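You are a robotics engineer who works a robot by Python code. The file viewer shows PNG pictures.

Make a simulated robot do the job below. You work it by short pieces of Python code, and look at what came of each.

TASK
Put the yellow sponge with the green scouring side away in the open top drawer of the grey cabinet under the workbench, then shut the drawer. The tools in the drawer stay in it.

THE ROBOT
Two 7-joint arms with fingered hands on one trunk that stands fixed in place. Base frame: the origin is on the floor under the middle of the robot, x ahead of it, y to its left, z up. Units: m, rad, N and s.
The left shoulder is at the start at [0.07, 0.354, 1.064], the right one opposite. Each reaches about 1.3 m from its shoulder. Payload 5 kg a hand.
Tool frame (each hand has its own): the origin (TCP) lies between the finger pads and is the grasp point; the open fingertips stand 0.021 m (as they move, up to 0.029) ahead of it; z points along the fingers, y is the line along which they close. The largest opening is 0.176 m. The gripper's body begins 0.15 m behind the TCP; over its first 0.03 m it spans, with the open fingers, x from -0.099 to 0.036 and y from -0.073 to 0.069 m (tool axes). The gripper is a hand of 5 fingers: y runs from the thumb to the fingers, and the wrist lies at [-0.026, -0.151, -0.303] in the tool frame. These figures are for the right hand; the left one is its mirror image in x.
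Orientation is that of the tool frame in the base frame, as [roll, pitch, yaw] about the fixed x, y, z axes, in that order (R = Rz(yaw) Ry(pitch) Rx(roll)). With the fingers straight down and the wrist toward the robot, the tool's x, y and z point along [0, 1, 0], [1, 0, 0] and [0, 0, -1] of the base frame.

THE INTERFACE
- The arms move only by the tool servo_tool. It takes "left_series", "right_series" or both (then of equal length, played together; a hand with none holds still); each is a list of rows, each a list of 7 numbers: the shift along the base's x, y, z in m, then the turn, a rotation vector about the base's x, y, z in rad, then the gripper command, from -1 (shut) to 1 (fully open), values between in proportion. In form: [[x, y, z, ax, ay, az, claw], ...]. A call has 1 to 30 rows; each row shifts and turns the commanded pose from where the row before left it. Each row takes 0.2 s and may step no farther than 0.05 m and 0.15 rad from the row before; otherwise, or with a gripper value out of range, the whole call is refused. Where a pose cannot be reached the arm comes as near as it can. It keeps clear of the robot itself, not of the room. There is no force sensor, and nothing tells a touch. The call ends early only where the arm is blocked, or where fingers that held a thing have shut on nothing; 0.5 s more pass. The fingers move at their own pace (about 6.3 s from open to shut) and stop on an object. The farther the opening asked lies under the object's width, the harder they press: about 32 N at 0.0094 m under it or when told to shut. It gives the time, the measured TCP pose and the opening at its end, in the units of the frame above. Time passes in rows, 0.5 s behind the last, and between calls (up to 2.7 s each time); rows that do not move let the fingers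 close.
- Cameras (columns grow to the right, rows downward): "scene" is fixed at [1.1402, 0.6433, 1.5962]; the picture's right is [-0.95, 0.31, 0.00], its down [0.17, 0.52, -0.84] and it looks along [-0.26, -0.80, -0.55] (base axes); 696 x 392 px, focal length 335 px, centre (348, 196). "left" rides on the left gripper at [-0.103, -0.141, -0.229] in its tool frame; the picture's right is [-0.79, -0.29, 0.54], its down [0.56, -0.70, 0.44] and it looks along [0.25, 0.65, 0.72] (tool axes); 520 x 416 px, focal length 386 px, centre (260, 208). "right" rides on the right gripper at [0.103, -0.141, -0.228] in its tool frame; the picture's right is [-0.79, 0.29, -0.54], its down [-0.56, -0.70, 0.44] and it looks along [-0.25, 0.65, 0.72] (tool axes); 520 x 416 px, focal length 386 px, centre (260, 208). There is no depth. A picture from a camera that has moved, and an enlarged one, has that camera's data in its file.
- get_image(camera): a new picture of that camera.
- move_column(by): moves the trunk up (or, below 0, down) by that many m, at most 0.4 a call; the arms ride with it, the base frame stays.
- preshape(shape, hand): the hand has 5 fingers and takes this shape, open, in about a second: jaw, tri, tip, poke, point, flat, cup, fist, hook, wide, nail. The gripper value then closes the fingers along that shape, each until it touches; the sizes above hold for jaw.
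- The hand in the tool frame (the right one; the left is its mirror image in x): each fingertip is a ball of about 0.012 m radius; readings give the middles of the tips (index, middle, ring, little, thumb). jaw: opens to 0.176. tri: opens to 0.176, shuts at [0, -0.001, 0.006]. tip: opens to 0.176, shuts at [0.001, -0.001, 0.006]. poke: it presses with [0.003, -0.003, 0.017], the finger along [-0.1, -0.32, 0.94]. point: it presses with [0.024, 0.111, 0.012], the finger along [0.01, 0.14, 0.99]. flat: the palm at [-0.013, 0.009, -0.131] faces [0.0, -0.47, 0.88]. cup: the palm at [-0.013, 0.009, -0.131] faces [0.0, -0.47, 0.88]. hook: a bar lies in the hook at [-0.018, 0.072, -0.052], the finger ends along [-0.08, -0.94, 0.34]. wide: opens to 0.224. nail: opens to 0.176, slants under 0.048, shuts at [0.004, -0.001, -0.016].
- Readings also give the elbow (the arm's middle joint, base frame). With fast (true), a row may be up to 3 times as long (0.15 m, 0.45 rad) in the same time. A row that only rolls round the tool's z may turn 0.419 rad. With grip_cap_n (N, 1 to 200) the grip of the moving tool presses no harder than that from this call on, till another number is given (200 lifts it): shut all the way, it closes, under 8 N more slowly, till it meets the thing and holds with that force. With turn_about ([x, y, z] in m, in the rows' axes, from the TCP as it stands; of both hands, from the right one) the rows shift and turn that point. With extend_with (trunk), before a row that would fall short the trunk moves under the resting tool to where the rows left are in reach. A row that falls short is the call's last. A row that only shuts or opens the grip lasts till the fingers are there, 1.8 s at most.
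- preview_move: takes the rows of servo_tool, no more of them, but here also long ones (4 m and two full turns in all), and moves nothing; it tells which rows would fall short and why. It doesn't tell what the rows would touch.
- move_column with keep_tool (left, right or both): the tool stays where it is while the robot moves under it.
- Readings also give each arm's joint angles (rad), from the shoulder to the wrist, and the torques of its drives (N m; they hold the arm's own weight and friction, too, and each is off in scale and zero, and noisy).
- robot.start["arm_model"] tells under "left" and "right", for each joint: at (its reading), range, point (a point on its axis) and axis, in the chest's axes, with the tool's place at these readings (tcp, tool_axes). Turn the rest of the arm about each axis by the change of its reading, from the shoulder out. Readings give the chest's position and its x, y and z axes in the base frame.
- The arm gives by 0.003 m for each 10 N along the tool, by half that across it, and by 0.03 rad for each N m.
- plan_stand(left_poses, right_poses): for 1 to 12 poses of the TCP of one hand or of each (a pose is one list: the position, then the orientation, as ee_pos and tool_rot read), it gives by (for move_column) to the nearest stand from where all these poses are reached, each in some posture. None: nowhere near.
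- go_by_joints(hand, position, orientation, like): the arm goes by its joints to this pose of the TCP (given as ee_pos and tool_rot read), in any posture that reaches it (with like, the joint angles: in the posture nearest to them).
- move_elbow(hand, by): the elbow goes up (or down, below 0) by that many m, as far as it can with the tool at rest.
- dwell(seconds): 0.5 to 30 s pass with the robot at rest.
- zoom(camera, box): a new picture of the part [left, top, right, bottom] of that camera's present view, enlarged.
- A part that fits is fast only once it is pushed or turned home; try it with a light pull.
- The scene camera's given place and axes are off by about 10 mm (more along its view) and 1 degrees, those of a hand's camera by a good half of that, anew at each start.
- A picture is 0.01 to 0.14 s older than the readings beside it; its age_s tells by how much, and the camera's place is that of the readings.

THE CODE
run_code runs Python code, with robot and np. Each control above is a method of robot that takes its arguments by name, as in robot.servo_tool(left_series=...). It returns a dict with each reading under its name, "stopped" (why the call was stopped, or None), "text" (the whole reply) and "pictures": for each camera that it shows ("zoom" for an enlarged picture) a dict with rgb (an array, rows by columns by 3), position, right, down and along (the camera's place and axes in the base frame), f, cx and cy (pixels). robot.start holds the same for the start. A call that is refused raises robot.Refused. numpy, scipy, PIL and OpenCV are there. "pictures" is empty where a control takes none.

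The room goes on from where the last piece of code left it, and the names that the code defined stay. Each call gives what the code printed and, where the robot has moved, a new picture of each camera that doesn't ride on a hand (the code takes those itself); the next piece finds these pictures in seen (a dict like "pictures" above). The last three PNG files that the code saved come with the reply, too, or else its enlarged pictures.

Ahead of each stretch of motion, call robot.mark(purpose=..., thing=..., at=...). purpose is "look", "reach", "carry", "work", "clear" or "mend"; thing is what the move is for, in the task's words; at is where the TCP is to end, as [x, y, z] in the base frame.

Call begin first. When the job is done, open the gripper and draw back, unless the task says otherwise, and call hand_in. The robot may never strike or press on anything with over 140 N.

Request:
begin()

```text
The code runs in /workdir/runs/start0.
clock: 0.0
left_ee_pos: [0.8386, 0.1042, 1.3239]
left_tool_rot: [-3.141, -0.001, 1.573]
left_width: 0.1759
left_shape: jaw
left_fingertips: [[-0.0111, 0.1002, 0.0063], [0.0197, 0.1003, 0.0077], [0.048, 0.101, 0.0002], [0.0754, 0.0978, -0.0317], [0.0002, -0.1007, 0.0036]]
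left_joint angles: [2.18, 0.129, -0.84, 1.11, 0.979, -2.037, 0.742]
left_joint torques: [85.49, 4.43, 18.87, 6.52, -2.98, 3.22, 0.08]
left_elbow: [0.5188, 0.3925, 1.2844]
right_ee_pos: [0.7696, -0.48, 1.2815]
right_tool_rot: [-3.141, 0.001, 1.571]
right_width: 0.1756
right_shape: jaw
right_fingertips: [[0.0112, 0.1001, 0.006], [-0.0191, 0.0992, 0.0073], [-0.0486, 0.1008, 0.0006], [-0.0747, 0.0979, -0.0316], [0.0001, -0.1014, 0.0033]]
right_joint angles: [2.138, 0.806, -0.899, 1.473, -1.84, 1.995, -2.602]
right_joint torques: [54.41, -8.26, 24.95, -3.32, -1.64, -4.85, 0.45]
right_elbow: [0.403, -0.6929, 1.2177]
trunk travel left (down, up): [-0.226, 0.575]
chest position: [0.0657, 0.0, 1.0663]
chest axes: [[0.9769, 0.0002, -0.2135], [-0.0002, 1.0, 0.0], [0.2135, 0.0, 0.9769]]
at 0 s; pictures: scene
```

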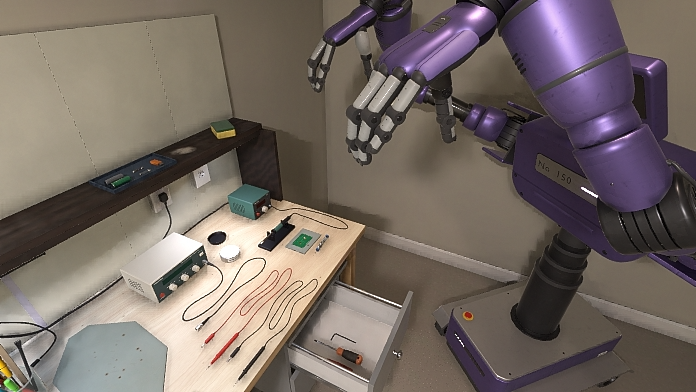

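```python
from PIL import Image
print(robot.start.keys())
print(robot.start['arm_model'])
def sv(p,name):
    Image.fromarray(np.asarray(p['rgb']).astype(np.uint8)).save(name)
def cam(c):
    r=robot.get_image(camera=c); p=r['pictures'][c]; return p
pl=cam('left'); pr=cam('right')
sv(pl,'l.png'); sv(pr,'r.png')
for p in (pl,pr): print({k:v for k,v in p.items() if k!='rgb'})
z=robot.zoom(camera='scene',box=[0,0,696,392])['pictures']['zoom']; sv(z,'z.png'); print(z['rgb'].shape,{k:v for k,v in z.items() if k!='rgb'})
```

```text
dict_keys(['stopped', 'text', 'clock', 'left_ee_pos', 'left_tool_rot', 'left_width', 'left_shape', 'left_fingertips', 'left_joint angles', 'left_joint torques', 'left_elbow', 'right_ee_pos', 'right_tool_rot', 'right_width', 'right_shape', 'right_fingertips', 'right_joint angles', 'right_joint torques', 'right_elbow', 'trunk travel left (down, up)', 'chest position', 'chest axes', 'pictures', 'arm_model'])
{'left': {'at': [2.17992, 0.12915, -0.8395, 1.11038, 0.97861, -2.03697, 0.74211], 'range': [[-1.15192, 2.96706], [-0.40143, 2.56563], [-2.56563, 2.56563], [0.03491, 2.51327], [-2.86234, 2.86234], [-2.00713, 2.00713], [-3.00197, 3.00197]], 'point': [[0.0045, 0.2684, -0.002], [0.0045, 0.3542, -0.002], [0.1251, 0.3735, 0.0847], [0.3949, 0.3914, 0.3091], [0.438, 0.3186, 0.4354], [0.4624, 0.1293, 0.6839], [0.5046, 0.1294, 0.6487]], 'axis': [[0.0, -1.0, 0.0], [-0.5841, 0.0, 0.8117], [-0.8049, -0.1288, -0.5792], [0.5045, -0.6623, -0.5539], [-0.078, 0.604, -0.7932], [-0.4319, -0.7375, -0.5192], [-0.7676, -0.0016, 0.6409]], 'slides': [False, False, False, False, False, False, False], 'tcp': [0.6781, 0.1036, 0.4234], 'tool_axes': [[-0.0017, 1.0, 0.0005], [0.9738, 0.0016, 0.2273], [0.2273, 0.0009, -0.9738]]}, 'right': {'at': [2.13768, 0.80617, -0.89972, 1.47306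, -1.83958, 1.99474, -2.60229], 'range': [[-1.15192, 2.96706], [-0.40143, 2.56563], [-2.56563, 2.56563], [0.03491, 2.51327], [-2.86234, 2.86234], [-2.00713, 2.00713], [-3.00197, 3.00197]], 'point': [[0.0045, -0.2683, -0.002], [0.0045, -0.3541, -0.002], [0.0912, -0.4622, 0.055], [0.2981, -0.6944, 0.2184], [0.3463, -0.6536, 0.3566], [0.4047, -0.5066, 0.627], [0.4469, -0.5066, 0.5918]], 'axis': [[0.0, -1.0, 0.0], [0.5493, 0.0, -0.8356], [0.5784, -0.7217, 0.3803], [-0.8052, -0.4305, 0.4079], [0.1865, 0.4692, 0.8632], [-0.329, 0.8577, -0.3951], [0.7671, -0.0013, -0.6415]], 'slides': [False, False, False, False, False, False, False], 'tcp': [0.6201, -0.4808, 0.3664], 'tool_axes': [[0.0005, 1.0, -0.0014], [0.974, -0.0002, 0.2266], [0.2266, -0.0015, -0.974]]}}
{'position': array([ 6.9890e-01, -3.0000e-04,  1.5509e+00]), 'right': array([-0.2853, -0.7918, -0.5402]), 'down': array([-0.705 ,  0.5551, -0.4414]), 'along': array([ 0.6493,  0.2549, -0.7166]), 'f': 386.2, 'cx': 260.0, 'cy': 208.0, 'age_s': 0.089}
{'position': array([ 0.6284, -0.3778,  1.5098]), 'right': array([ 0.2886, -0.79  ,  0.5409]), 'down': array([-0.7027, -0.5585, -0.4409]), 'along': array([ 0.6503, -0.2528, -0.7163]), 'f': 386.2, 'cx': 260.0, 'cy': 208.0, 'age_s': 0.063}
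(392, 696, 3) {'position': array([1.1402, 0.6433, 1.5962]), 'right': array([-0.9517,  0.3071,  0.    ]), 'down': array([ 0.1685,  0.5223, -0.836 ]), 'along': array([-0.2567, -0.7956, -0.5488]), 'f': 335.0, 'cx': 348.0, 'cy': 196.0, 'age_s': 0.094}
at 0 s; pictures: l.png, r.png, z.png
```

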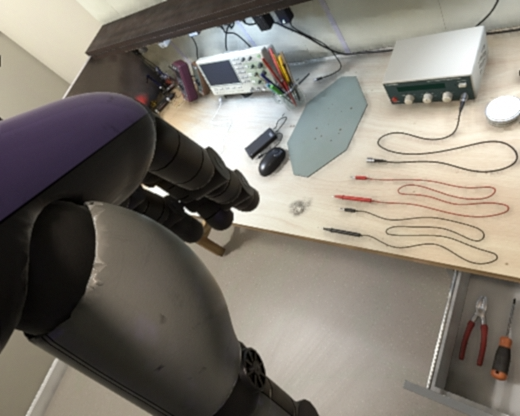

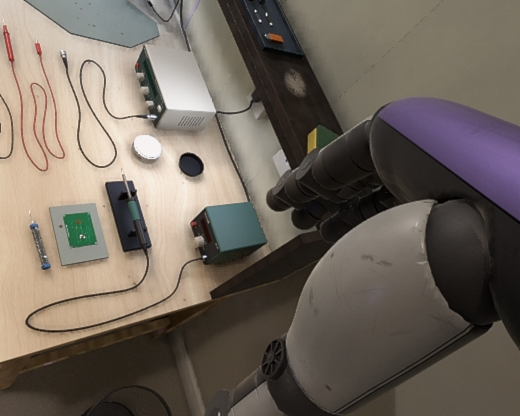

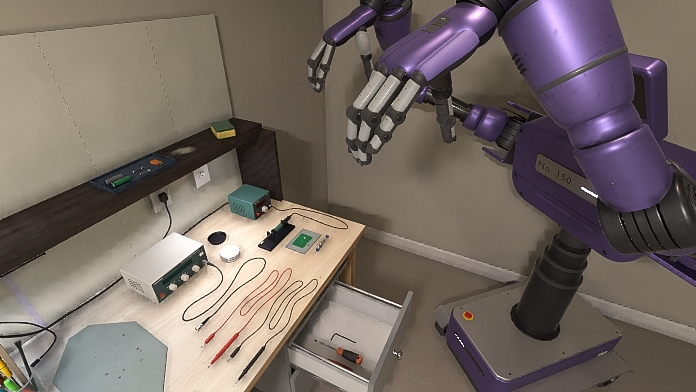

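```python
def zm(c,box,name):
    z=robot.zoom(camera=c,box=box)['pictures']['zoom']; sv(z,name); print(name,z['rgb'].shape,z['f'],z['cx'],z['cy']); return z
zs=zm('scene',[180,100,296,165],'a.png')
zd=zm('scene',[260,270,450,392],'b.png')
zr=zm('right',[270,100,370,180],'c.png')
```

```text
a.png (392, 696, 3) 2010.2 1008.0 577.0
b.png (392, 696, 3) 1076.5 325.5 -237.8
c.png (416, 520, 3) 2008.0 -52.0 561.6
at 0 s; pictures: a.png, b.png, c.png
```

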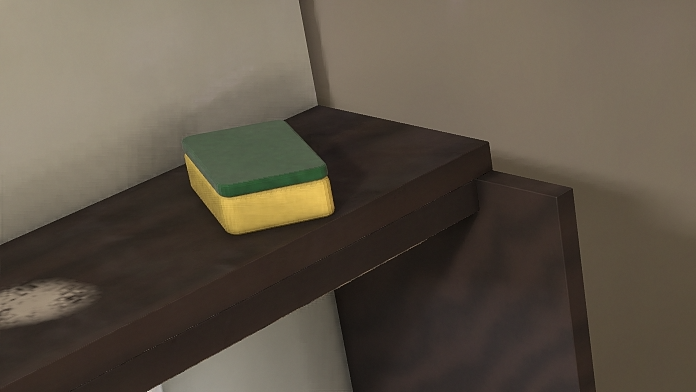

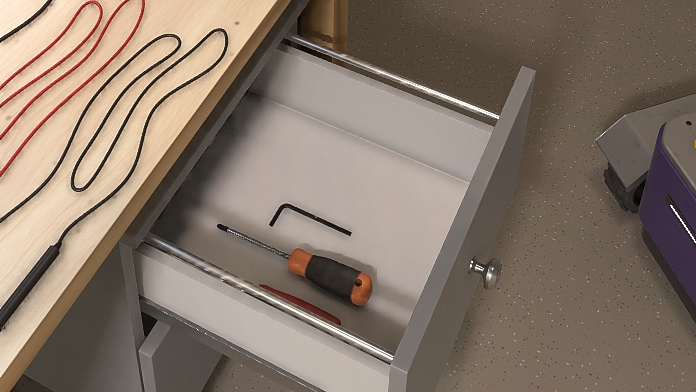

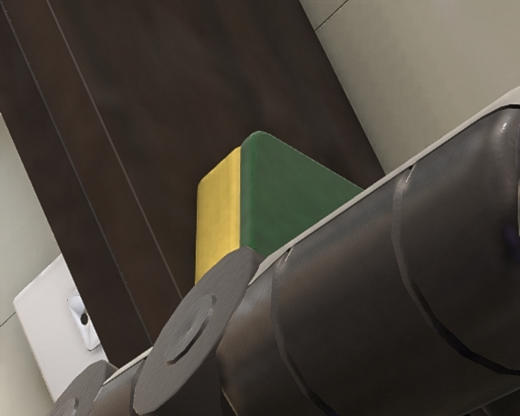

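```python
ps=cam('scene')
def ray(p,u,v):
    d=np.array(p['along'])+np.array(p['right'])*(u-p['cx'])/p['f']+np.array(p['down'])*(v-p['cy'])/p['f']
    return np.array(p['position'],float),d/np.linalg.norm(d)
def tri(*obs):
    A=np.zeros((3,3));b=np.zeros(3);rs=[]
    for p,u,v in obs:
        o,d=ray(p,u,v);M=np.eye(3)-np.outer(d,d);A+=M;b+=M@o;rs.append((o,d))
    x=np.linalg.solve(A,b)
    return x.round(4),[round(float(np.linalg.norm(np.cross(x-o,d))),4) for o,d in rs]
def onz(p,u,v,z):
    o,d=ray(p,u,v);return (o+d*(z-o[2])/d[2]).round(4)
def proj(p,X):
    d=np.array(X)-p['position'];a=d@p['along'];return np.array([p['cx']+p['f']*(d@p['right'])/a,p['cy']+p['f']*(d@p['down'])/a])
print(tri((zs,222,187),(zr,252,135)))
print(tri((zs,230,234),(zr,198,182)))
zl=zm('left',[390,260,520,416],'a.png')
zr2=zm('right',[20,130,280,338],'b.png')
zs2=zm('scene',[195,175,375,277],'c.png')
```

```text
(array([ 1.2346, -0.5614,  1.1304]), [0.0082, 0.0082])
(array([ 1.2357, -0.5612,  1.1005]), [0.0087, 0.0087])
a.png (416, 520, 3) 1029.7 -173.3 -138.7
b.png (416, 520, 3) 772.3 480.0 156.0
c.png (392, 696, 3) 1287.6 590.1 80.7
at 0 s; pictures: a.png, b.png, c.png
```

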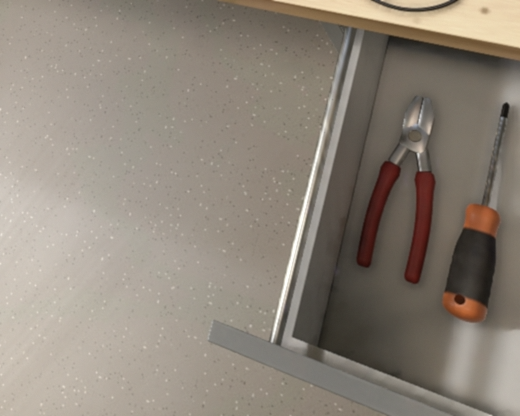

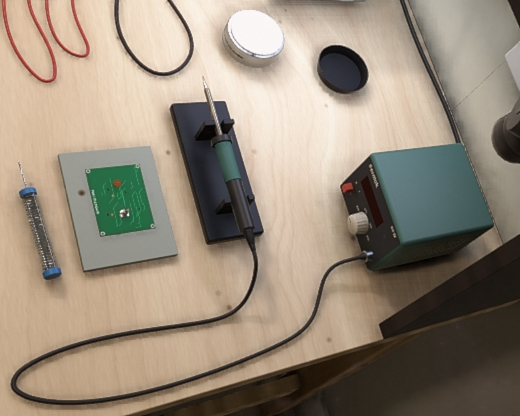

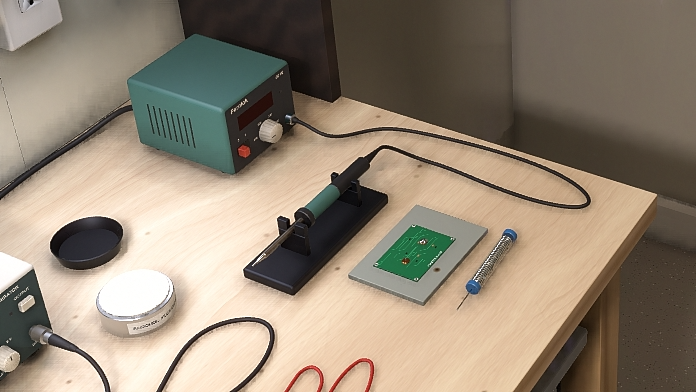

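```python
zl2=zm('left',[280,10,520,270],'a.png')
zs3=zm('scene',[40,220,340,392],'b.png')
zr3=zm('right',[0,0,240,192],'c.png')
```

```text
a.png (416, 520, 3) 617.8 104.0 316.8
b.png (392, 696, 3) 763.6 708.1 -54.7
c.png (416, 520, 3) 836.7 563.3 450.7
at 0 s; pictures: a.png, b.png, c.png
```

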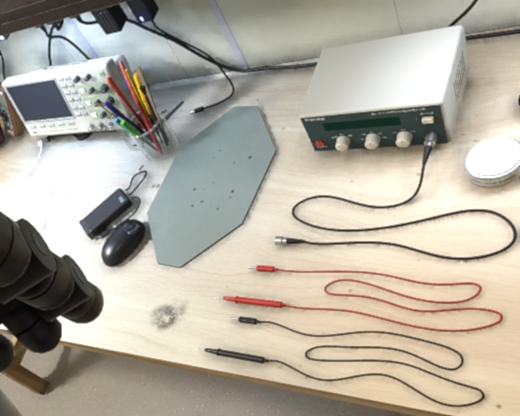

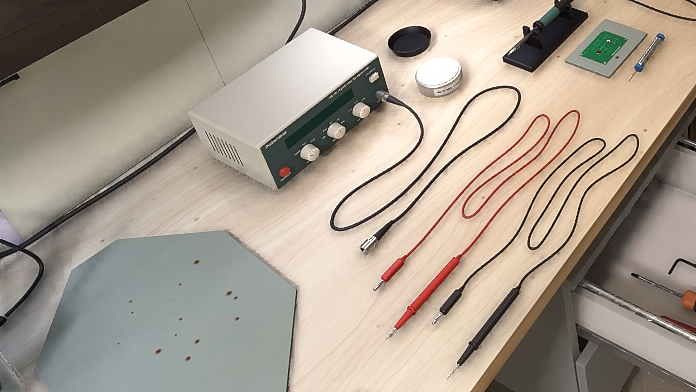

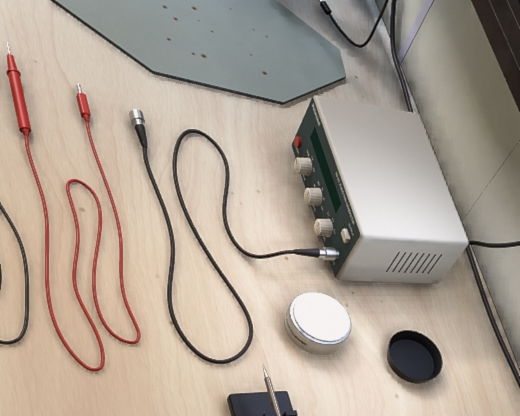

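```python
from scipy.optimize import least_squares
from scipy.spatial.transform import Rotation as Ro
for z in (zs,zd,zs2,zs3,ps): z['id']='s'
for z in (zl,zl2,pl): z['id']='l'
for z in (zr,zr2,zr3,pr): z['id']='r'
M={
'sp_top':[(zs,222,187),(zr,252,135)],
'sp_bot':[(zs,230,234),(zr,198,182)],
'pl1':[(zr2,58,154),(zs2,423,303)],
'pl2':[(zr2,150,146),(zs2,349,274)],
'pl3':[(zr2,178,254),(zs2,416,205)],
'pl4':[(zr2,83,270),(zs2,488,229)],
'iron':[(zr2,203,77),(zs2,256,261)],
'redb':[(zr2,346,187),(zs2,243,151)],
'sdtip':[(zl,506,103),(zd,218,226)],
'sdhole':[(zl,460,299),(zd,358,282)],
'front_in':[(zl,214,320),(zd,391,365)],
'front_out':[(zl,209,341),(zd,407,371)],
'redprobe_end':[(zs3,457,259),(zl2,283,305),(zr3,26,133)],
'redplug_end':[(zs3,402,261),(zl2,275,269),(zr3,87,117)],
'redplug_st':[(zs3,385,279),(zl2,257,268),(zr3,81,94)],
'bnc':[(zs3,364,249),(zl2,276,241),(zr3,136,110)],
'gen_red':[(zs3,285,172),(zl2,320,144),(zr3,297,142)],
'mat1':[(zs3,297,287),(zl2,243,221),(zr3,154,72)],
'mat2':[(zs3,226,231),(zl2,276,149),(zr3,281,103)],
'tin':[(zs3,438,71),(zl2,494,158),(zr3,320,317)],
'blk_end':[(zs3,517,290),(zl2,266,360)],
'spot':[(zs3,229,294),(zl2,232,191),(zr3,197,54)],
'knot':[(zs3,643,130),(zl2,498,406)],
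}
def adj(p,c):
    q=dict(p);R=Ro.from_rotvec(c[3:]).as_matrix()
    B=np.array([p['right'],p['down'],p['along']]).T
    B2=B@R
    q['position']=np.array(p['position'])+B@c[:3];q['right'],q['down'],q['along']=B2.T
    return q
def BA(M,extra=None):
    names=list(M);X0=np.array([tri(*M[n])[0] for n in names])
    sig={'s':[.007,.007,.012]+[.012]*3,'l':[.004]*3+[.007]*3,'r':[.004]*3+[.007]*3}
    def res(x):
        C=dict(zip('slr',x[:18].reshape(3,6)));X=dict(zip(names,x[18:].reshape(-1,3)));r=[]
        for k in C:r+=list(C[k]/sig[k])
        for n in names:
            for p,u,v in M[n]:
                r+=list((proj(adj(p,C[p['id']]),X[n])-[u,v])/max(1.2,p['f']/700))
        if extra: r+=extra(X,C)
        return np.array(r)
    s=least_squares(res,np.r_[np.zeros(18),X0.ravel()],loss='soft_l1',f_scale=2)
    return dict(zip('slr',s.x[:18].reshape(3,6))),dict(zip(names,s.x[18:].reshape(-1,3))),s
def ex(X,C):
    return [(X['pl1'][2]-X[k][2])/.001 for k in('pl2','pl3','pl4')]+[(X['mat1'][2]-X[k][2])/.001 for k in('mat2','spot')]+[(X['mat1'][2]-X['knot'][2]-.003)/.002,(X['pl1'][2]-X['knot'][2]-.006)/.003]
C,X,s=BA(M,ex)
np.set_printoptions(precision=4,suppress=True,linewidth=150)
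print(C,s.cost)
for n in X:print(n,X[n])
A=lambda p:adj(p,C[p['id']])
```

```text
{'s': array([ 0.0031,  0.0008, -0.0017, -0.0014,  0.0193, -0.0023]), 'l': array([ 0.0002, -0.0042,  0.0037, -0.0025, -0.0011, -0.0082]), 'r': array([-0.0012,  0.0019, -0.0038, -0.0027,  0.0002, -0.001 ])} 13.76129605552918
sp_top [ 1.2125 -0.5554  1.1321]
sp_bot [ 1.2135 -0.5551  1.1024]
pl1 [ 0.9897 -0.2445  0.76  ]
pl2 [ 1.0491 -0.3052  0.7601]
pl3 [ 0.9646 -0.3895  0.7598]
pl4 [ 0.9046 -0.3282  0.7601]
iron [ 1.1314 -0.3063  0.7981]
redb [ 1.1233 -0.4995  0.7859]
sdtip [ 0.9957 -0.1382  0.3968]
sdhole [ 0.8636 -0.0013  0.4241]
front_in [0.9003 0.1727 0.5852]
front_out [0.888  0.1837 0.5872]
redprobe_end [1.2358 0.0122 0.7587]
redplug_end [ 1.3002 -0.0073  0.7582]
redplug_st [1.3191 0.0137 0.761 ]
bnc [ 1.3424 -0.0331  0.7654]
gen_red [ 1.4405 -0.1738  0.7828]
mat1 [ 1.4166 -0.0083  0.7595]
mat2 [ 1.5093 -0.1209  0.7591]
tin [ 1.2408 -0.3185  0.7781]
blk_end [1.1718 0.0756 0.7581]
spot [ 1.4887 -0.0207  0.76  ]
knot [ 0.965  -0.1234  0.7555]
at 0 s; pictures: none, as the robot has not moved
```

```python
print('sponge top')
for uv in [(221,186),(327,164),(283,120),(182,138)]: print(onz(A(zs),*uv,1.133))
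print('sponge bottom')
for uv in [(230,235),(334,213),(191,186)]: print(onz(A(zs),*uv,1.101))
print('shelf')
for uv in [(318,106),(489,142),(0,245),(0,370)]: print(onz(A(zs),*uv,1.10))
print('bench edge')
for uv in [(290,0),(0,376)]: print(onz(A(zd),*uv,.756))
print(onz(A(zs2),657,194,.756), onz(A(zl),260,0,.756), onz(A(zl),520,50,.756))
print('drawer front top')
for uv in [(391,365),(407,371),(522,66),(535,70)]: print(onz(A(zd),*uv,.586))
print(onz(A(zl),450,416,.586))
print('rails')
for z in (.55,.56,.57):
  print(z,[onz(A(zd),*uv,z) for uv in [(148,238),(392,358),(290,37),(498,118)]]);print([onz(A(zl),*uv,z) for uv in [(348,30),(276,340)]])
z1=zm('scene',[270,320,400,392],'a.png');z1['id']='s'
z2=zm('scene',[310,270,426,335],'b.png');z2['id']='s'
z3=zm('scene',[340,315,456,380],'c.png');z3['id']='s'
```

```text
sponge top
[ 1.2129 -0.5551  1.133 ]
[ 1.1521 -0.5723  1.133 ]
[ 1.1746 -0.656   1.133 ]
[ 1.2348 -0.6419  1.133 ]
sponge bottom
[ 1.214  -0.5577  1.101 ]
[ 1.1533 -0.5736  1.101 ]
[ 1.2359 -0.6434  1.101 ]
shelf
[ 1.1534 -0.7695  1.1   ]
[ 1.0494 -0.6677  1.1   ]
[ 1.3427 -0.5846  1.1   ]
[ 1.331  -0.4142  1.1   ]
bench edge
[ 0.9014 -0.136   0.756 ]
[1.2249 0.1669 0.756 ]
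[ 0.7204 -0.3339  0.756 ] [ 1.0486 -0.005   0.756 ] [ 0.9302 -0.1239  0.756 ]
drawer front top
[0.9003 0.1732 0.586 ]
[0.8883 0.1829 0.586 ]
[ 0.6211 -0.1052  0.586 ]
[ 0.6091 -0.0949  0.586 ]
[0.7773 0.0512 0.586 ]
rails
0.55 [array([ 1.0868, -0.0472,  0.55  ]), array([0.8885, 0.1505, 0.55  ]), array([ 0.8624, -0.2663,  0.55  ]), array([ 0.6661, -0.0705,  0.55  ])]
[array([ 1.072 , -0.0547,  0.55  ]), array([0.874 , 0.1402, 0.55  ])]
0.56 [array([ 1.0873, -0.0406,  0.56  ]), array([0.8909, 0.1552, 0.56  ]), array([ 0.865 , -0.2576,  0.56  ]), array([ 0.6706, -0.0637,  0.56  ])]
[array([ 1.0683, -0.0541,  0.56  ]), array([0.8723, 0.1388, 0.56  ])]
0.57 [array([ 1.0878, -0.0339,  0.57  ]), array([0.8932, 0.16  , 0.57  ]), array([ 0.8676, -0.2489,  0.57  ]), array([ 0.6751, -0.0568,  0.57  ])]
[array([ 1.0646, -0.0536,  0.57  ]), array([0.8706, 0.1374, 0.57  ])]
a.png (392, 696, 3) 1793.7 417.6 -657.4
b.png (392, 696, 3) 2010.2 228.0 -443.0
c.png (392, 696, 3) 2010.2 48.0 -713.0
at 0 s; pictures: a.png, b.png, c.png
```

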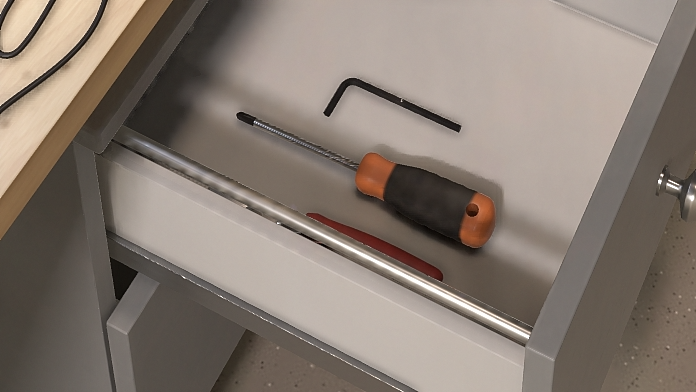

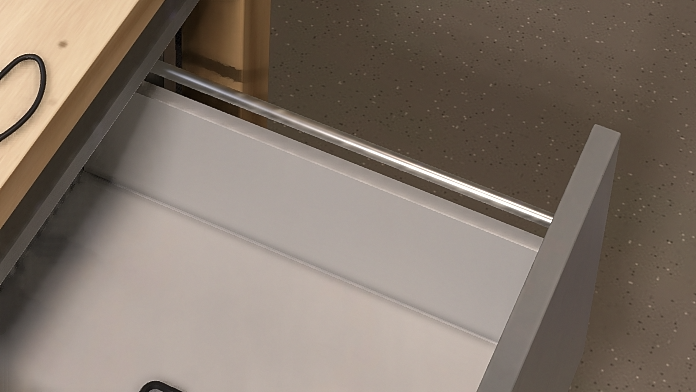

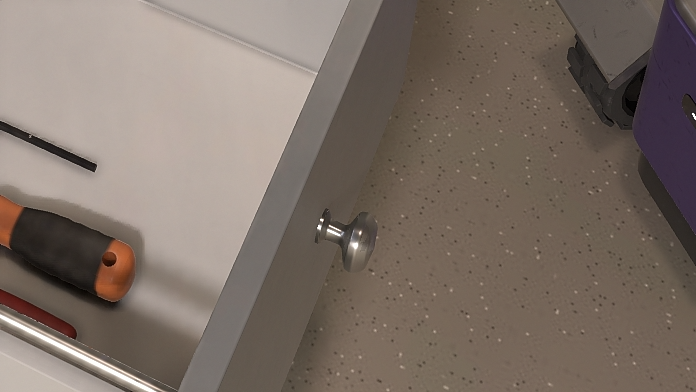

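```python
U=np.array([1,-1,0])/2**.5;V=np.array([1,1,0])/2**.5;Z=np.array([0,0,1.])
Bm=np.array([U,V,Z])
b=lambda X:(Bm@np.array(X)).round(4)
w=lambda u,v,z:Bm.T@np.array([u,v,z])
def onp(p,u,v,n,c):
    o,d=ray(p,u,v);return o+d*(c-o@n)/(d@n)
print('rail end', b(tri((A(z1),530,336),(A(zl),276,341))[0]),tri((A(z1),530,336),(A(zl),276,341))[1])
print('side wall top', b(tri((A(z1),526,350),(A(zl),284,345))[0]))
for z in (.50,.52,.53):
  print(z,'rails',[b(onz(A(zd),*uv,z)) for uv in [(148,238),(392,358),(290,37),(498,118)]]);print([b(onz(A(zl),*uv,z)) for uv in [(348,30),(276,340)]])
for z in (.385,.395,.405):
  print(z,'floor right edge',[b(onz(A(z2),*uv,z)) for uv in [(85,171),(495,343)]],'left',[b(onz(A(zl),*uv,z)) for uv in [(388,40),(318,345)]])
for z in (.48,.5):
  print(z,'wall right',[b(onz(A(z2),*uv,z)) for uv in [(138,92),(537,251)]],'left',[b(onz(A(zl),*uv,z)) for uv in [(364,33),(294,337)]])
print('allen',[b(onz(A(z1),*uv,.397)) for uv in [(326,114),(350,80),(461,128)]])
print('sd',b(X['sdtip']),b(X['sdhole']))
print('pliers',[b(onz(A(zl),*uv,.40)) for uv in [(420,97),(363,265),(412,280)]])
print('knob base',b(onp(A(z3),322,226,U,.498)),'knob end',b(onp(A(z3),364,243,V,.561)))
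print('cab',[b(onp(A(z1),*uv,V,.76)) for uv in [(97,152),(75,140),(110,320),(108,322),(128,332)]])
print('shelf',[b(onz(A(zs),*uv,1.10)) for uv in [(318,106),(489,142),(0,245),(0,370)]])
print('sponge',[b(onz(A(zs),*uv,1.133)) for uv in [(221,186),(327,164),(283,120),(182,138)]])
z4=zm('scene',[380,230,696,392],'a.png');z4['id']='s'
z5=zm('scene',[290,0,560,180],'b.png');z5['id']='s'
z6=zm('scene',[140,0,400,240],'c.png');z6['id']='s'
```

```text
rail end [0.5216 0.7227 0.5273] [0.0031, 0.0031]
side wall top [0.5226 0.7207 0.5066]
0.5 rails [array([0.8235, 0.7099, 0.5   ]), array([0.5302, 0.7095, 0.5   ]), array([0.8196, 0.3813, 0.5   ]), array([0.5291, 0.381 , 0.5   ])]
[array([0.8115, 0.7305, 0.5   ]), array([0.5199, 0.7282, 0.5   ])]
0.52 rails [array([0.8149, 0.72  , 0.52  ]), array([0.5268, 0.7196, 0.52  ]), array([0.8111, 0.3974, 0.52  ]), array([0.5258, 0.3971, 0.52  ])]
[array([0.8055, 0.7261, 0.52  ]), array([0.5194, 0.7238, 0.52  ])]
0.53 rails [array([0.8105, 0.7251, 0.53  ]), array([0.5252, 0.7246, 0.53  ]), array([0.8067, 0.4054, 0.53  ]), array([0.5242, 0.4051, 0.53  ])]
[array([0.8026, 0.7239, 0.53  ]), array([0.5192, 0.7216, 0.53  ])]
0.385 floor right edge [array([0.8741, 0.4024, 0.385 ]), array([0.5494, 0.403 , 0.385 ])] left [array([0.8437, 0.7173, 0.385 ]), array([0.5321, 0.7172, 0.385 ])]
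0.395 floor right edge [array([0.8697, 0.4094, 0.395 ]), array([0.5477, 0.4101, 0.395 ])] left [array([0.8407, 0.7154, 0.395 ]), array([0.5318, 0.7154, 0.395 ])]
0.405 floor right edge [array([0.8654, 0.4166, 0.405 ]), array([0.5461, 0.4171, 0.405 ])] left [array([0.8378, 0.7135, 0.405 ]), array([0.5315, 0.7135, 0.405 ])]
0.48 wall right [array([0.8338, 0.3912, 0.48  ]), array([0.5325, 0.3917, 0.48  ])] left [array([0.8177, 0.7207, 0.48  ]), array([0.5283, 0.7191, 0.48  ])]
0.5 wall right [array([0.8251, 0.4068, 0.5   ]), array([0.5293, 0.4072, 0.5   ])] left [array([0.8118, 0.7164, 0.5   ]), array([0.5278, 0.7149, 0.5   ])]
allen [array([0.7441, 0.5765, 0.397 ]), array([0.7415, 0.5438, 0.397 ]), array([0.6507, 0.5421, 0.397 ])]
sd [0.8018 0.6063 0.3968] [0.6116 0.6097 0.4241]
pliers [array([0.7883, 0.676 , 0.4   ]), array([0.6155, 0.6925, 0.4   ]), array([0.6166, 0.6511, 0.4   ])]
knob base [0.498  0.549  0.4524] knob end [0.4694 0.561  0.4733]
cab [array([0.8017, 0.76  , 0.5673]), array([0.818 , 0.76  , 0.5684]), array([0.8119, 0.76  , 0.3649]), array([0.814 , 0.76  , 0.3606]), array([0.7976, 0.76  , 0.3618])]
shelf [array([1.3597, 0.2715, 1.1   ]), array([1.2142, 0.2699, 1.1   ]), array([1.3628, 0.5361, 1.1   ]), array([1.234 , 0.6483, 1.1   ])]
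sponge [array([1.2502, 0.4651, 1.133 ]), array([1.2193, 0.41  , 1.133 ]), array([1.2944, 0.3667, 1.133 ]), array([1.327 , 0.4192, 1.133 ])]
a.png (392, 696, 3) 737.9 -70.5 -39.7
b.png (392, 696, 3) 729.6 180.3 426.8
c.png (392, 696, 3) 547.2 475.4 320.1
at 0 s; pictures: a.png, b.png, c.png
```

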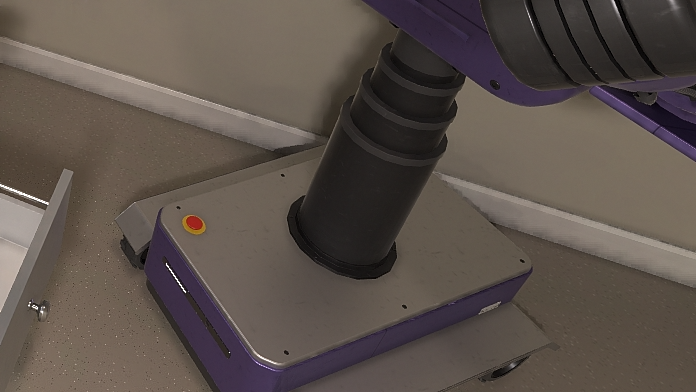

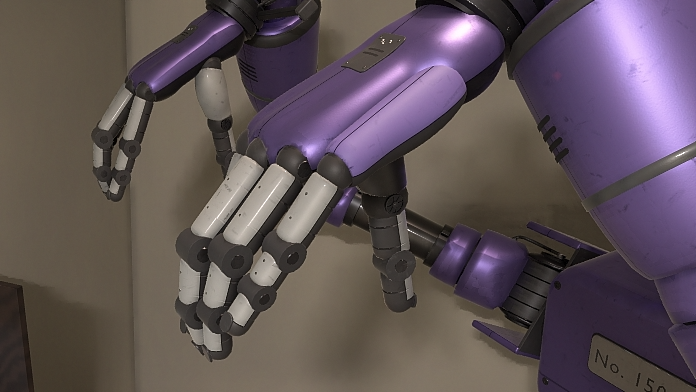

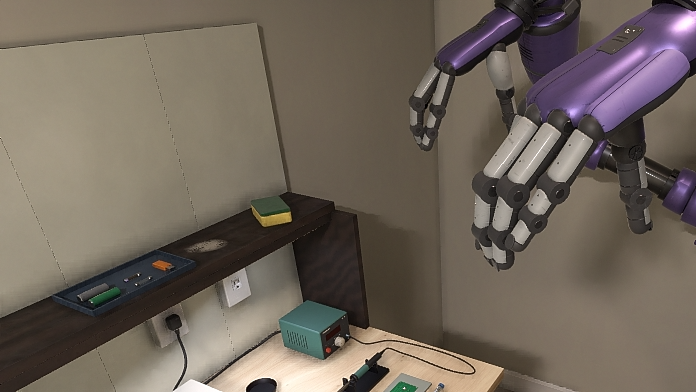

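```python
print('shelf back from right',[b(onz(A(zr),*uv,1.10)) for uv in [(299,0),(385,174)]],'front',[b(onz(A(zr),*uv,1.10)) for uv in [(47,0),(178,285),(3,5),(150,335)]])
print('panel seams',[b(onp(A(z6),*uv,U,1.36)) for uv in [(144,35),(197,225),(257,24),(287,190),(0,140),(55,275)]])
print('panel seams r',[b(onp(A(pr),*uv,U,1.36)) for uv in [(331,106),(440,0)]])
def Rg(yaw,a=0,beta=0):
    y=np.array([np.cos(np.radians(yaw)),np.sin(np.radians(yaw)),0]);z=np.array([0,0,-1.]);x=np.cross(y,z)
    R0=np.array([x,y,z]).T
    return R0@Ro.from_rotvec([0,-np.radians(a),0]).as_matrix()@Ro.from_rotvec([-np.radians(beta),0,0]).as_matrix()
eul=lambda R:list(Ro.from_matrix(R).as_euler('xyz'))
G=np.array([1.191,-0.596,1.123])
for a,be in [(0,0),(15,0),(20,5),(25,8),(30,10),(35,10),(45,10),(45,0)]:
    R=Rg(14.5,a,be)
    r=robot.plan_stand(right_poses=[list(G)+eul(R)])
    print(a,be,R[:,2],G+R@[-.026,-.151,-.303],r['text'])
```

```text
shelf back from right [array([1.3659, 0.5583, 1.1   ]), array([1.3659, 0.4734, 1.1   ])] front [array([1.2179, 0.5445, 1.1   ]), array([1.2191, 0.4243, 1.1   ]), array([1.1945, 0.5402, 1.1   ]), array([1.1949, 0.4052, 1.1   ])]
panel seams [array([1.36  , 0.5413, 1.4773]), array([1.36  , 0.5443, 1.1147]), array([1.36  , 0.2708, 1.4752]), array([1.36  , 0.2719, 1.105 ]), array([1.36  , 0.825 , 1.3605]), array([1.36  , 0.8347, 1.1338])]
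panel seams r [array([1.36  , 0.5385, 1.1048]), array([1.36  , 0.5444, 1.3688])]
0 0 [ 0.  0. -1.] [ 1.0513 -0.659   1.426 ] by: None
15 0 [ 0.0648 -0.2506 -0.9659] [ 1.0315 -0.5822  1.4224] by: None
20 5 [ 0.1697 -0.308  -0.9361] [ 1.0012 -0.5683  1.4032] by: None
25 8 [ 0.2395 -0.3703 -0.8975] [ 0.9818 -0.5526  1.3869] by: None
30 10 [ 0.2914 -0.4332 -0.8529] [ 0.9677 -0.5365  1.3717] by: None
35 10 [ 0.3095 -0.5034 -0.8067] [ 0.9623 -0.5159  1.3609] by: None
45 10 [ 0.3425 -0.6307 -0.6964] [ 0.9525 -0.4779  1.3338] by: None
45 0 [ 0.177  -0.6846 -0.7071] [ 0.9958 -0.4442  1.3556] by: None
at 0 s; pictures: scene
```

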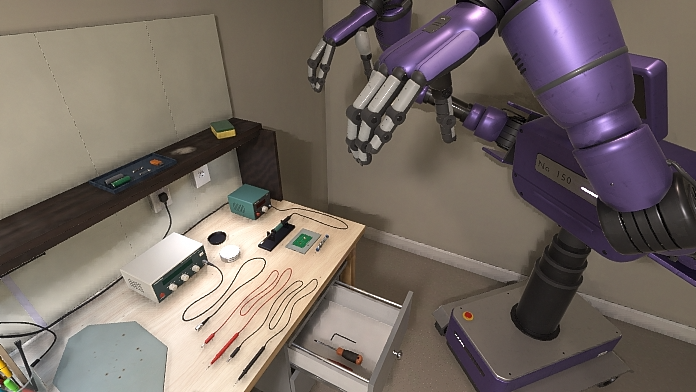

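```python
AM=robot.start['arm_model']
S=robot.start
def fk(q,hand='right',st=None,full=False):
    st=st or S;m=AM[hand];R=np.eye(3);t=np.zeros(3);pts=[]
    for i in range(7):
        p=np.array(m['point'][i]);ax=np.array(m['axis'][i]);ax=ax/np.linalg.norm(ax)
        pts.append(R@p+t)
        Ri=Ro.from_rotvec(ax*(q[i]-m['at'][i])).as_matrix()
        t=R@(p-Ri@p)+t;R=R@Ri
    Cc=np.array(st['chest axes']).T;c=np.array(st['chest position'])
    P=Cc@(R@m['tcp']+t)+c;Rt=Cc@R@np.array(m['tool_axes']).T
    if full:return P,Rt,np.array([Cc@p+c for p in pts])
    return P,Rt
def ik(P,R,q0,hand='right',st=None):
    rg=np.array(AM[hand]['range']);q0=np.clip(q0,rg[:,0]+.03,rg[:,1]-.03)
    def f(q):
        p,r=fk(q,hand,st);return np.r_[p-P,.3*Ro.from_matrix(r@R.T).as_rotvec(),.002*(q-q0)]
    s=least_squares(f,q0,bounds=(rg[:,0]+.02,rg[:,1]-.02),max_nfev=80);return s.x,np.linalg.norm(s.fun[:6])
q0=np.array(S['right_joint angles']);print(fk(q0,full=True))
for yaw,a,be in [(14.5,35,10),(14.5,45,10),(14.5,45,0),(14.5,60,0),(14.5,60,10),(14.5,70,5),(14.5,45,20),(-75.5,-35,0),(-75.5,-45,0),(-75.5,-55,0),(-75.5,-65,0),(-75.5,-45,10)]:
    R=Rg(yaw,a,be);q,e=ik(G,R,q0)
    r=robot.plan_stand(right_poses=[list(G)+eul(R)])
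    W=G+R@[-.026,-.151,-.303]
    print(yaw,a,be,round(np.linalg.norm(W-[.07,-.354,1.064]),3),q,round(e,4),r['text'])
```

```text
(array([ 0.7497, -0.4807,  1.2924]), array([[ 0.0003,  0.9999,  0.0142],
       [ 1.    , -0.0004, -0.0011],
       [-0.0011,  0.0142, -0.9999]]), array([[ 0.0697, -0.2683,  1.0634],
       [ 0.0697, -0.3541,  1.0634],
       [ 0.1666, -0.4622,  1.1006],
       [ 0.4037, -0.6943,  1.2162],
       [ 0.4801, -0.6535,  1.341 ],
       [ 0.5946, -0.5066,  1.5928],
       [ 0.6284, -0.5066,  1.5494]]))
14.5 35 10 0.954 [ 2.3904  0.4391 -2.4552  0.8954 -1.5743  0.6203 -2.982 ] 0.0503 by: None
14.5 45 10 0.931 [ 2.399   0.3832 -2.5456  0.8991 -1.6399  0.6026 -2.982 ] 0.0318 by: None
14.5 45 0 0.975 [ 2.3595  0.3071 -2.5456  0.803  -1.6067  0.7584 -2.982 ] 0.0529 by: None
14.5 60 0 0.942 [ 2.3121  0.2587 -2.5456  0.7835 -1.8154  0.8076 -2.982 ] 0.0245 by: None
14.5 60 10 0.9 [ 2.3668  0.3428 -2.5456  0.8984 -1.853   0.6504 -2.982 ] 0.0044 by: 0.0
14.5 70 5 0.903 [ 2.2779  0.3198 -2.414   0.8569 -2.1039  0.8266 -2.982 ] 0.0002 by: 0.0
14.5 45 20 0.895 [ 2.4291  0.4683 -2.5456  0.9863 -1.6886  0.4271 -2.982 ] 0.0151 by: 0.0
-75.5 -35 0 0.952 [ 2.0106  0.3555 -1.2093  0.4493 -2.4391  1.3021 -1.5781] 0.0001 by: None
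-75.5 -45 0 0.908 [ 1.8642  0.5228 -1.051   0.8273 -2.5816  1.3111 -1.3802] 0.0 by: 0.0
-75.5 -55 0 0.87 [ 1.7246  0.6026 -0.9223  1.0353 -2.7034  1.2487 -1.2358] 0.0 by: 0.0
-75.5 -65 0 0.84 [ 1.5799  0.6372 -0.7914  1.1726 -2.8421  1.1564 -1.1084] 0.0 by: 0.0
-75.5 -45 10 0.903 [ 1.8607  0.4896 -1.1283  0.8605 -2.7371  1.377  -1.247 ] 0.0 by: 0.0
at 0 s; pictures: scene
```

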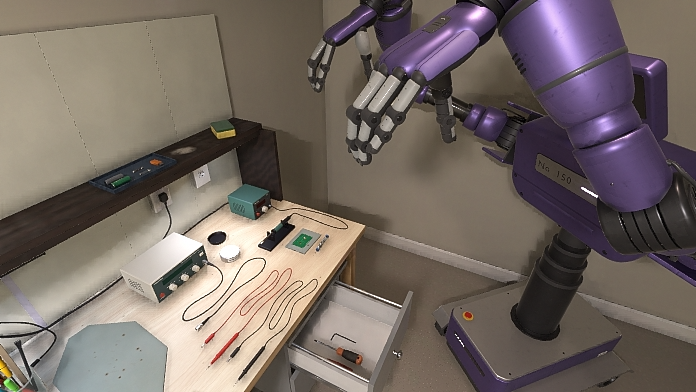

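```python
robot.mark(purpose='reach',thing='yellow sponge',at=[1.19,-0.606,1.123])
r=robot.preshape(shape='tip',hand='right');print(r['text'])
z7=zm('scene',[290,0,420,100],'a.png');z7['id']='s'
z8=zm('scene',[330,90,470,175],'b.png');z8['id']='s'
p=cam('right');sv(p,'c.png')
```

```text
clock: 0.9
left_ee_pos: [0.8383, 0.1047, 1.323]
left_tool_rot: [-3.139, -0.001, 1.573]
left_width: 0.1759
left_shape: jaw
left_fingertips: [[-0.0111, 0.1002, 0.0063], [0.0197, 0.1003, 0.0077], [0.048, 0.101, 0.0002], [0.0754, 0.0978, -0.0317], [0.0002, -0.1007, 0.0036]]
left_joint angles: [2.18, 0.129, -0.84, 1.11, 0.979, -2.039, 0.742]
left_joint torques: [87.03, 6.19, 18.63, 7.62, -2.92, 3.39, 0.0]
left_elbow: [0.517, 0.3895, 1.2855]
right_ee_pos: [0.7693, -0.4802, 1.2816]
right_tool_rot: [-3.141, 0.004, 1.567]
right_width: 0.168
right_shape: tip
right_fingertips: [[0.0006, 0.0996, 0.0047], [-0.0162, -0.0062, -0.0749], [-0.0439, -0.0127, -0.0929], [-0.0639, -0.0172, -0.0976], [0.0001, -0.1014, 0.0033]]
right_joint angles: [2.14, 0.805, -0.902, 1.471, -1.841, 1.997, -2.602]
right_joint torques: [53.91, -7.32, 24.64, -0.87, -1.7, -4.09, 0.57]
right_elbow: [0.4029, -0.6944, 1.2184]
trunk travel left (down, up): [-0.226, 0.575]
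chest position: [0.0653, 0.0, 1.0664]
chest axes: [[0.977, 0.0002, -0.2133], [-0.0002, 1.0, 0.0], [0.2133, 0.0, 0.977]]
a.png (392, 696, 3) 1313.3 320.6 768.3
b.png (392, 696, 3) 1545.1 108.2 488.8
at 2 s; pictures: scene, a.png, b.png, c.png
```

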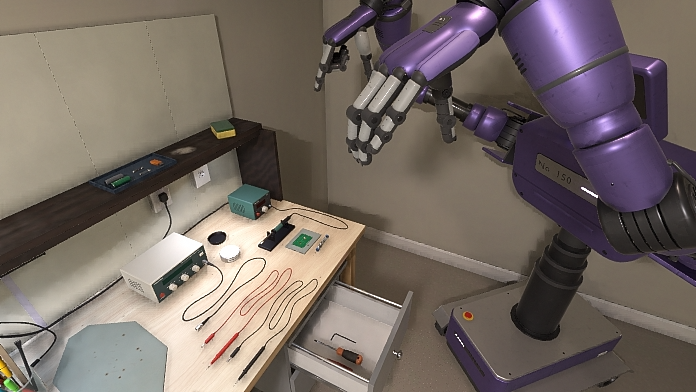

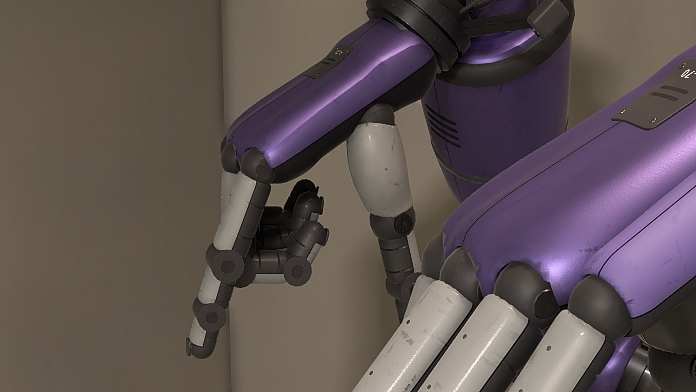

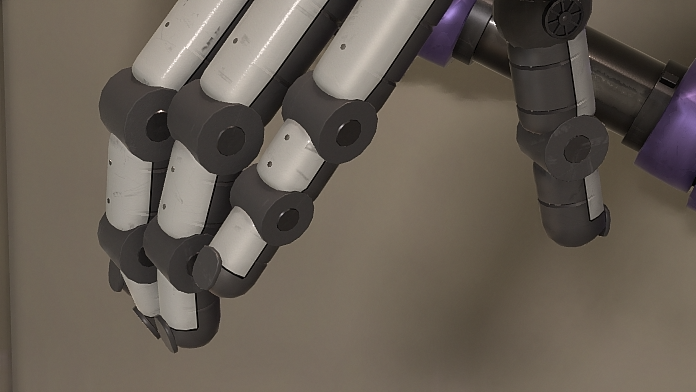

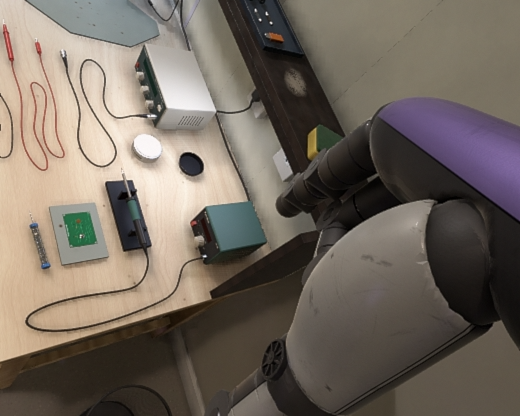

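```python
cur=r
def pose(r,h='right'): return np.array(r[h+'_ee_pos']),Ro.from_euler('xyz',r[h+'_tool_rot']).as_matrix()
def tips(r,h='right'):
    P,R=pose(r,h);return P+np.array(r[h+'_fingertips'])@R.T
print([proj(A(z7),t).round(0) for t in tips(r)]);print([proj(z7,t).round(0) for t in tips(r)])
print([proj(A(z8),t).round(0) for t in tips(r,'left')]);print([proj(z8,t).round(0) for t in tips(r,'left')])
p['id']='r';pr1=p
print([proj(A(p),t).round(0) for t in tips(r)]);print([proj(p,t).round(0) for t in tips(r)])
print([proj(A(pl),t).round(0) for t in tips(r,'left')]);print([proj(pl,t).round(0) for t in tips(r,'left')])
z9=zm('scene',[290,35,406,100],'a.png');z9['id']='s'
z10=zm('right',[260,110,385,230],'b.png');z10['id']='r'
z11=zm('left',[150,150,275,250],'c.png');z11['id']='l'
```

```text
[array([193., 344.]), array([303., 236.]), array([301., 207.]), array([299., 197.]), array([408., 325.])]
[array([221., 347.]), array([331., 238.]), array([328., 209.]), array([326., 199.]), array([436., 326.])]
[array([127., 276.]), array([152., 311.]), array([177., 326.]), array([215., 279.]), array([560., 222.])]
[array([164., 279.]), array([190., 314.]), array([214., 329.]), array([254., 282.]), array([600., 222.])]
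[array([288., 194.]), array([345., 269.]), array([401., 293.]), array([432., 315.]), array([204., 432.])]
[array([287., 197.]), array([344., 274.]), array([401., 299.]), array([433., 321.]), array([201., 441.])]
[array([242., 197.]), array([216., 216.]), array([188., 229.]), array([140., 233.]), array([313., 455.])]
[array([242., 193.]), array([217., 213.]), array([188., 226.]), array([141., 230.]), array([315., 444.])]
a.png (392, 696, 3) 2010.2 348.0 967.0
b.png (416, 520, 3) 1338.7 43.3 339.7
c.png (416, 520, 3) 1606.4 457.6 241.3
at 5 s; pictures: a.png, b.png, c.png
```

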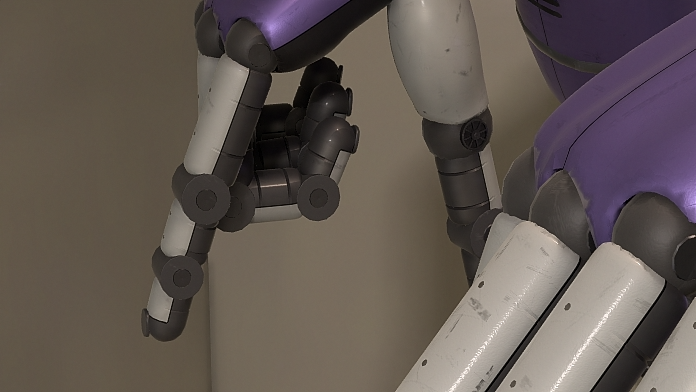

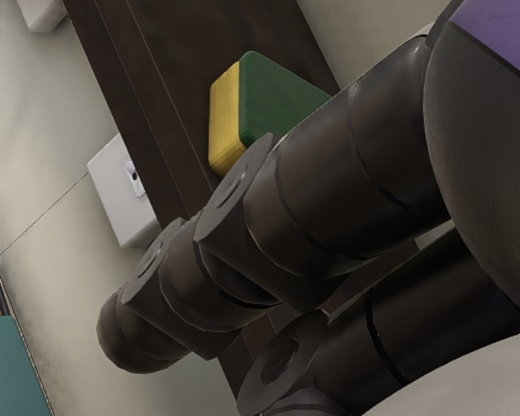

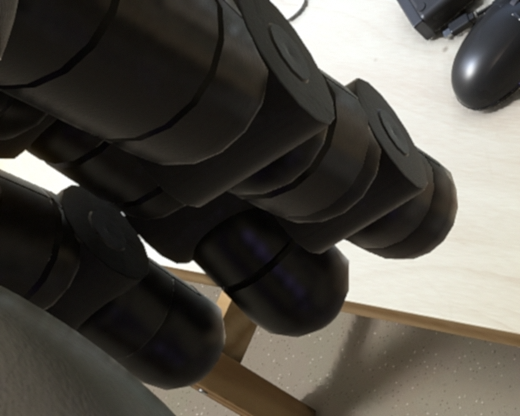

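```python
tr=tips(cur);tl=tips(cur,'left')
K=[(z9,165,320,tr[0]),(z9,335,137,tr[1]),(z9,329,101,tr[2]),(z8,572,214,tl[4]),(z8,228,272,tl[3]),(z8,192,320,tl[2]),(z10,142,328,tr[0]),(z11,402,203,tl[0]),(z11,293,280,tl[1]),(z11,168,333,tl[2])]
def ex2(X,C):
    o=ex(X,C)
    for p,u,v,T in K:
        d=np.linalg.norm(T-p['position'])
        o+=list((proj(adj(p,C[p['id']]),T)-[u,v])/(p['f']*.002/d))
    return o
C,X,s=BA(M,ex2);print(C,s.cost)
for n in ('sp_top','sp_bot','knot','sdtip','sdhole','front_in','front_out'):print(n,X[n],b(X[n]))
P,R=pose(cur)
for nm,uv,x in [('idx PIP',(206,199),.017),('idx DIP',(181,277),.013),('idx MCP',(248,45),.012),('mid PIP',(228,205),-.017),('mid DIP',(318,198),-.006),('ring DIP',(305,160),-.034)]:
    print(nm,R.T@(onp(A(z9),*uv,R[:,0],R[:,0]@P+x)-P))
zt=X['sp_top'][2]+.001
sp=np.array([onz(A(zs),*uv,zt) for uv in [(221,186),(327,164),(283,120),(182,138)]]);print(sp,sp.mean(0),b(sp.mean(0)))
print('shelf back',[b(onz(A(zr),*uv,zt-.032)) for uv in [(299,0),(385,174)]],[b(onz(A(zs),*uv,zt-.032)) for uv in [(318,106),(0,245)]])
```

```text
{'s': array([ 0.0009,  0.0019, -0.003 , -0.0034,  0.0145, -0.001 ]), 'l': array([-0.0009, -0.0053,  0.0089,  0.0001, -0.0046, -0.0114]), 'r': array([-0.0021, -0.0045,  0.0008, -0.0005,  0.0018, -0.0022])} 23.29977792677366
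sp_top [ 1.221  -0.552   1.1325] [1.2537 0.4731 1.1325]
sp_bot [ 1.2222 -0.5518  1.1027] [1.2544 0.474  1.1027]
knot [ 0.9733 -0.1212  0.7555] [0.7739 0.6025 0.7555]
sdtip [ 1.0059 -0.1362  0.3962] [0.8076 0.615  0.3962]
sdhole [0.8734 0.0003 0.4232] [0.6174 0.6178 0.4232]
front_in [0.9088 0.1742 0.5846] [0.5195 0.7658 0.5846]
front_out [0.8965 0.1852 0.5866] [0.5029 0.7649 0.5866]
idx PIP [ 0.017   0.0779 -0.0586]
idx DIP [ 0.013   0.0925 -0.0171]
idx MCP [ 0.012   0.0512 -0.1341]
mid PIP [-0.017   0.0563 -0.0466]
mid DIP [-0.006   0.0065 -0.0497]
ring DIP [-0.034   0.0054 -0.0644]
[[ 1.2211 -0.5499  1.1335]
 [ 1.1605 -0.5666  1.1335]
 [ 1.1832 -0.65    1.1335]
 [ 1.2432 -0.6365  1.1335]] [ 1.202  -0.6008  1.1335] [1.2747 0.4251 1.1335]
shelf back [array([1.3686, 0.5663, 1.1015]), array([1.3687, 0.4815, 1.1015])] [array([1.3595, 0.2845, 1.1015]), array([1.3637, 0.5464, 1.1015])]
at 5 s; pictures: none, as the robot has not moved
```

```python
print('wall floor line',[onz(A(ps),*uv,0) for uv in [(368,238),(500,281),(690,343)]])
from scipy.spatial.transform import Slerp
def grip(wd): return float(np.clip(2*wd/.176-1,-1,1))
def rows_from(Ps,Rs,gs):
    return [list(map(float,np.r_[Ps[i+1]-Ps[i],Ro.from_matrix(Rs[i+1]@Rs[i].T).as_rotvec(),gs[i+1]])) for i in range(len(Ps)-1)]
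def seg(P0,R0,P1,R1,g,dp=.04,da=.12,n=None):
    ang=np.linalg.norm(Ro.from_matrix(R1@R0.T).as_rotvec())
    n=n or int(max(1,np.ceil(np.linalg.norm(P1-P0)/dp),np.ceil(ang/da)))
    t=np.linspace(0,1,n+1);Rs=Slerp([0,1],Ro.from_matrix([R0,R1]))(t).as_matrix()
    return rows_from([P0+(P1-P0)*k for k in t],Rs,[g]*(n+1))
def Rt(yaw,a,tilt):
    R0=Rg(yaw);return R0@Ro.from_rotvec([-np.radians(tilt),0,0]).as_matrix()@Ro.from_rotvec([0,-np.radians(a),0]).as_matrix()
P,R=pose(cur)
f=np.array([np.cos(np.radians(14.8)),np.sin(np.radians(14.8)),0])
for a,t in [(-32,3),(-35,3),(-38,3),(-42,3)]:
    R1=Rt(-75.2,a,t);G=np.array([1.202,-.601,1.121])-.008*f-.005*R1[:,2]
    pre=G-.07*f+np.array([0,0,.085])
    rows=seg(P,R,pre,R1,grip(.125))+seg(pre,R1,G,R1,grip(.125),dp=.02)
    print(a,t,R1[:,1],G,len(rows),robot.preview_move(right_series=rows)['text'])
```

```text
wall floor line [array([ 0.397, -1.068,  0.   ]), array([-0.2415, -0.4287,  0.    ]), array([-0.9042,  0.2358,  0.    ])]
-32 3 [ 0.2551 -0.9655  0.0523] [ 1.1916 -0.6035  1.1252] 18 every row is in reach
right fingertips at the last pose, as now bent (base frame): [[1.219, -0.701, 1.127], [1.132, -0.61, 1.187], [1.1, -0.612, 1.184], [1.078, -0.616, 1.183], [1.166, -0.506, 1.117]]
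-35 3 [ 0.2551 -0.9655  0.0523] [ 1.1914 -0.6036  1.1251] 18 every row is in reach
right fingertips at the last pose, as now bent (base frame): [[1.218, -0.7, 1.126], [1.128, -0.611, 1.183], [1.096, -0.613, 1.178], [1.075, -0.617, 1.176], [1.165, -0.506, 1.116]]
-38 3 [ 0.2551 -0.9655  0.0523] [ 1.1912 -0.6036  1.1249] 18 every row is in reach
right fingertips at the last pose, as now bent (base frame): [[1.218, -0.7, 1.126], [1.125, -0.612, 1.18], [1.094, -0.614, 1.173], [1.072, -0.618, 1.17], [1.165, -0.506, 1.116]]
-42 3 [ 0.2551 -0.9655  0.0523] [ 1.191  -0.6037  1.1247] 19 every row is in reach
right fingertips at the last pose, as now bent (base frame): [[1.218, -0.7, 1.127], [1.121, -0.614, 1.176], [1.09, -0.615, 1.167], [1.069, -0.619, 1.162], [1.165, -0.506, 1.117]]
at 7 s; pictures: scene
```

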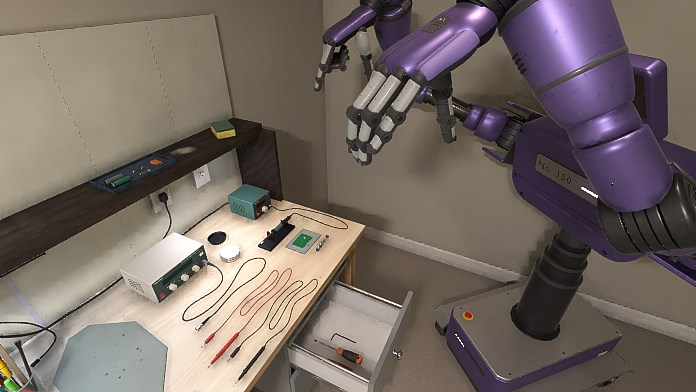

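```python
R1=Rt(-75.2,-35,2);G=np.array([1.202,-.601,1.121])-.005*f-.005*R1[:,2]
pre=G-.07*f+np.array([0,0,.085])
def ease(P0,R0,P1,R1,g,n):
    t=np.linspace(0,1,n+1);t=.5*t+.5*(3*t**2-2*t**3);Rs=Slerp([0,1],Ro.from_matrix([R0,R1]))(np.clip(t,0,1)).as_matrix()
    return rows_from([P0+(P1-P0)*k for k in t],Rs,[g]*(n+1))
def show(r,h='right'):
    print('stopped',r['stopped'])
    for k in ('ee_pos','tool_rot','width','fingertips','joint angles','joint torques','elbow'):print(k,r[h+'_'+k])
    print('chest',r['chest position'])
robot.mark(purpose='reach',thing='yellow sponge',at=list(map(float,G)))
cur=robot.servo_tool(right_series=ease(P,R,pre,R1,grip(.13),15));show(cur)
p2=cam('right');p2['id']='r';sv(p2,'a.png')
print([proj(A(p2),x).round(0) for x in sp])
c=proj(A(p2),sp.mean(0))
z12=zm('right',[int(c[0]-100),int(min(c[1]-80,256)),int(c[0]+100),int(min(c[1]+80,416))],'b.png');z12['id']='r'
z13=zm('scene',[180,70,322,150],'c.png');z13['id']='s'
```

```text
stopped None
ee_pos [1.1256, -0.62, 1.2111]
tool_rot [3.096, -0.607, 0.283]
width 0.1282
fingertips [[-0.0005, 0.0775, 0.0072], [-0.016, -0.0064, -0.0827], [-0.0449, -0.0122, -0.0974], [-0.0625, -0.0137, -0.1082], [0.0004, -0.079, 0.0052]]
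joint angles [2.103, 0.56, -1.272, 0.827, -2.377, 1.504, -1.522]
joint torques [75.61, -6.59, 22.56, 6.22, -3.92, -4.2, 0.24]
elbow [0.4836, -0.5892, 1.2176]
chest [0.0655, 0.0001, 1.0667]
[array([122., 356.]), array([190., 378.]), array([226., 291.]), array([170., 274.])]
b.png (416, 520, 3) 1004.0 473.2 -83.2
c.png (392, 696, 3) 1641.7 823.3 617.4
at 12 s; pictures: scene, a.png, b.png, c.png
```

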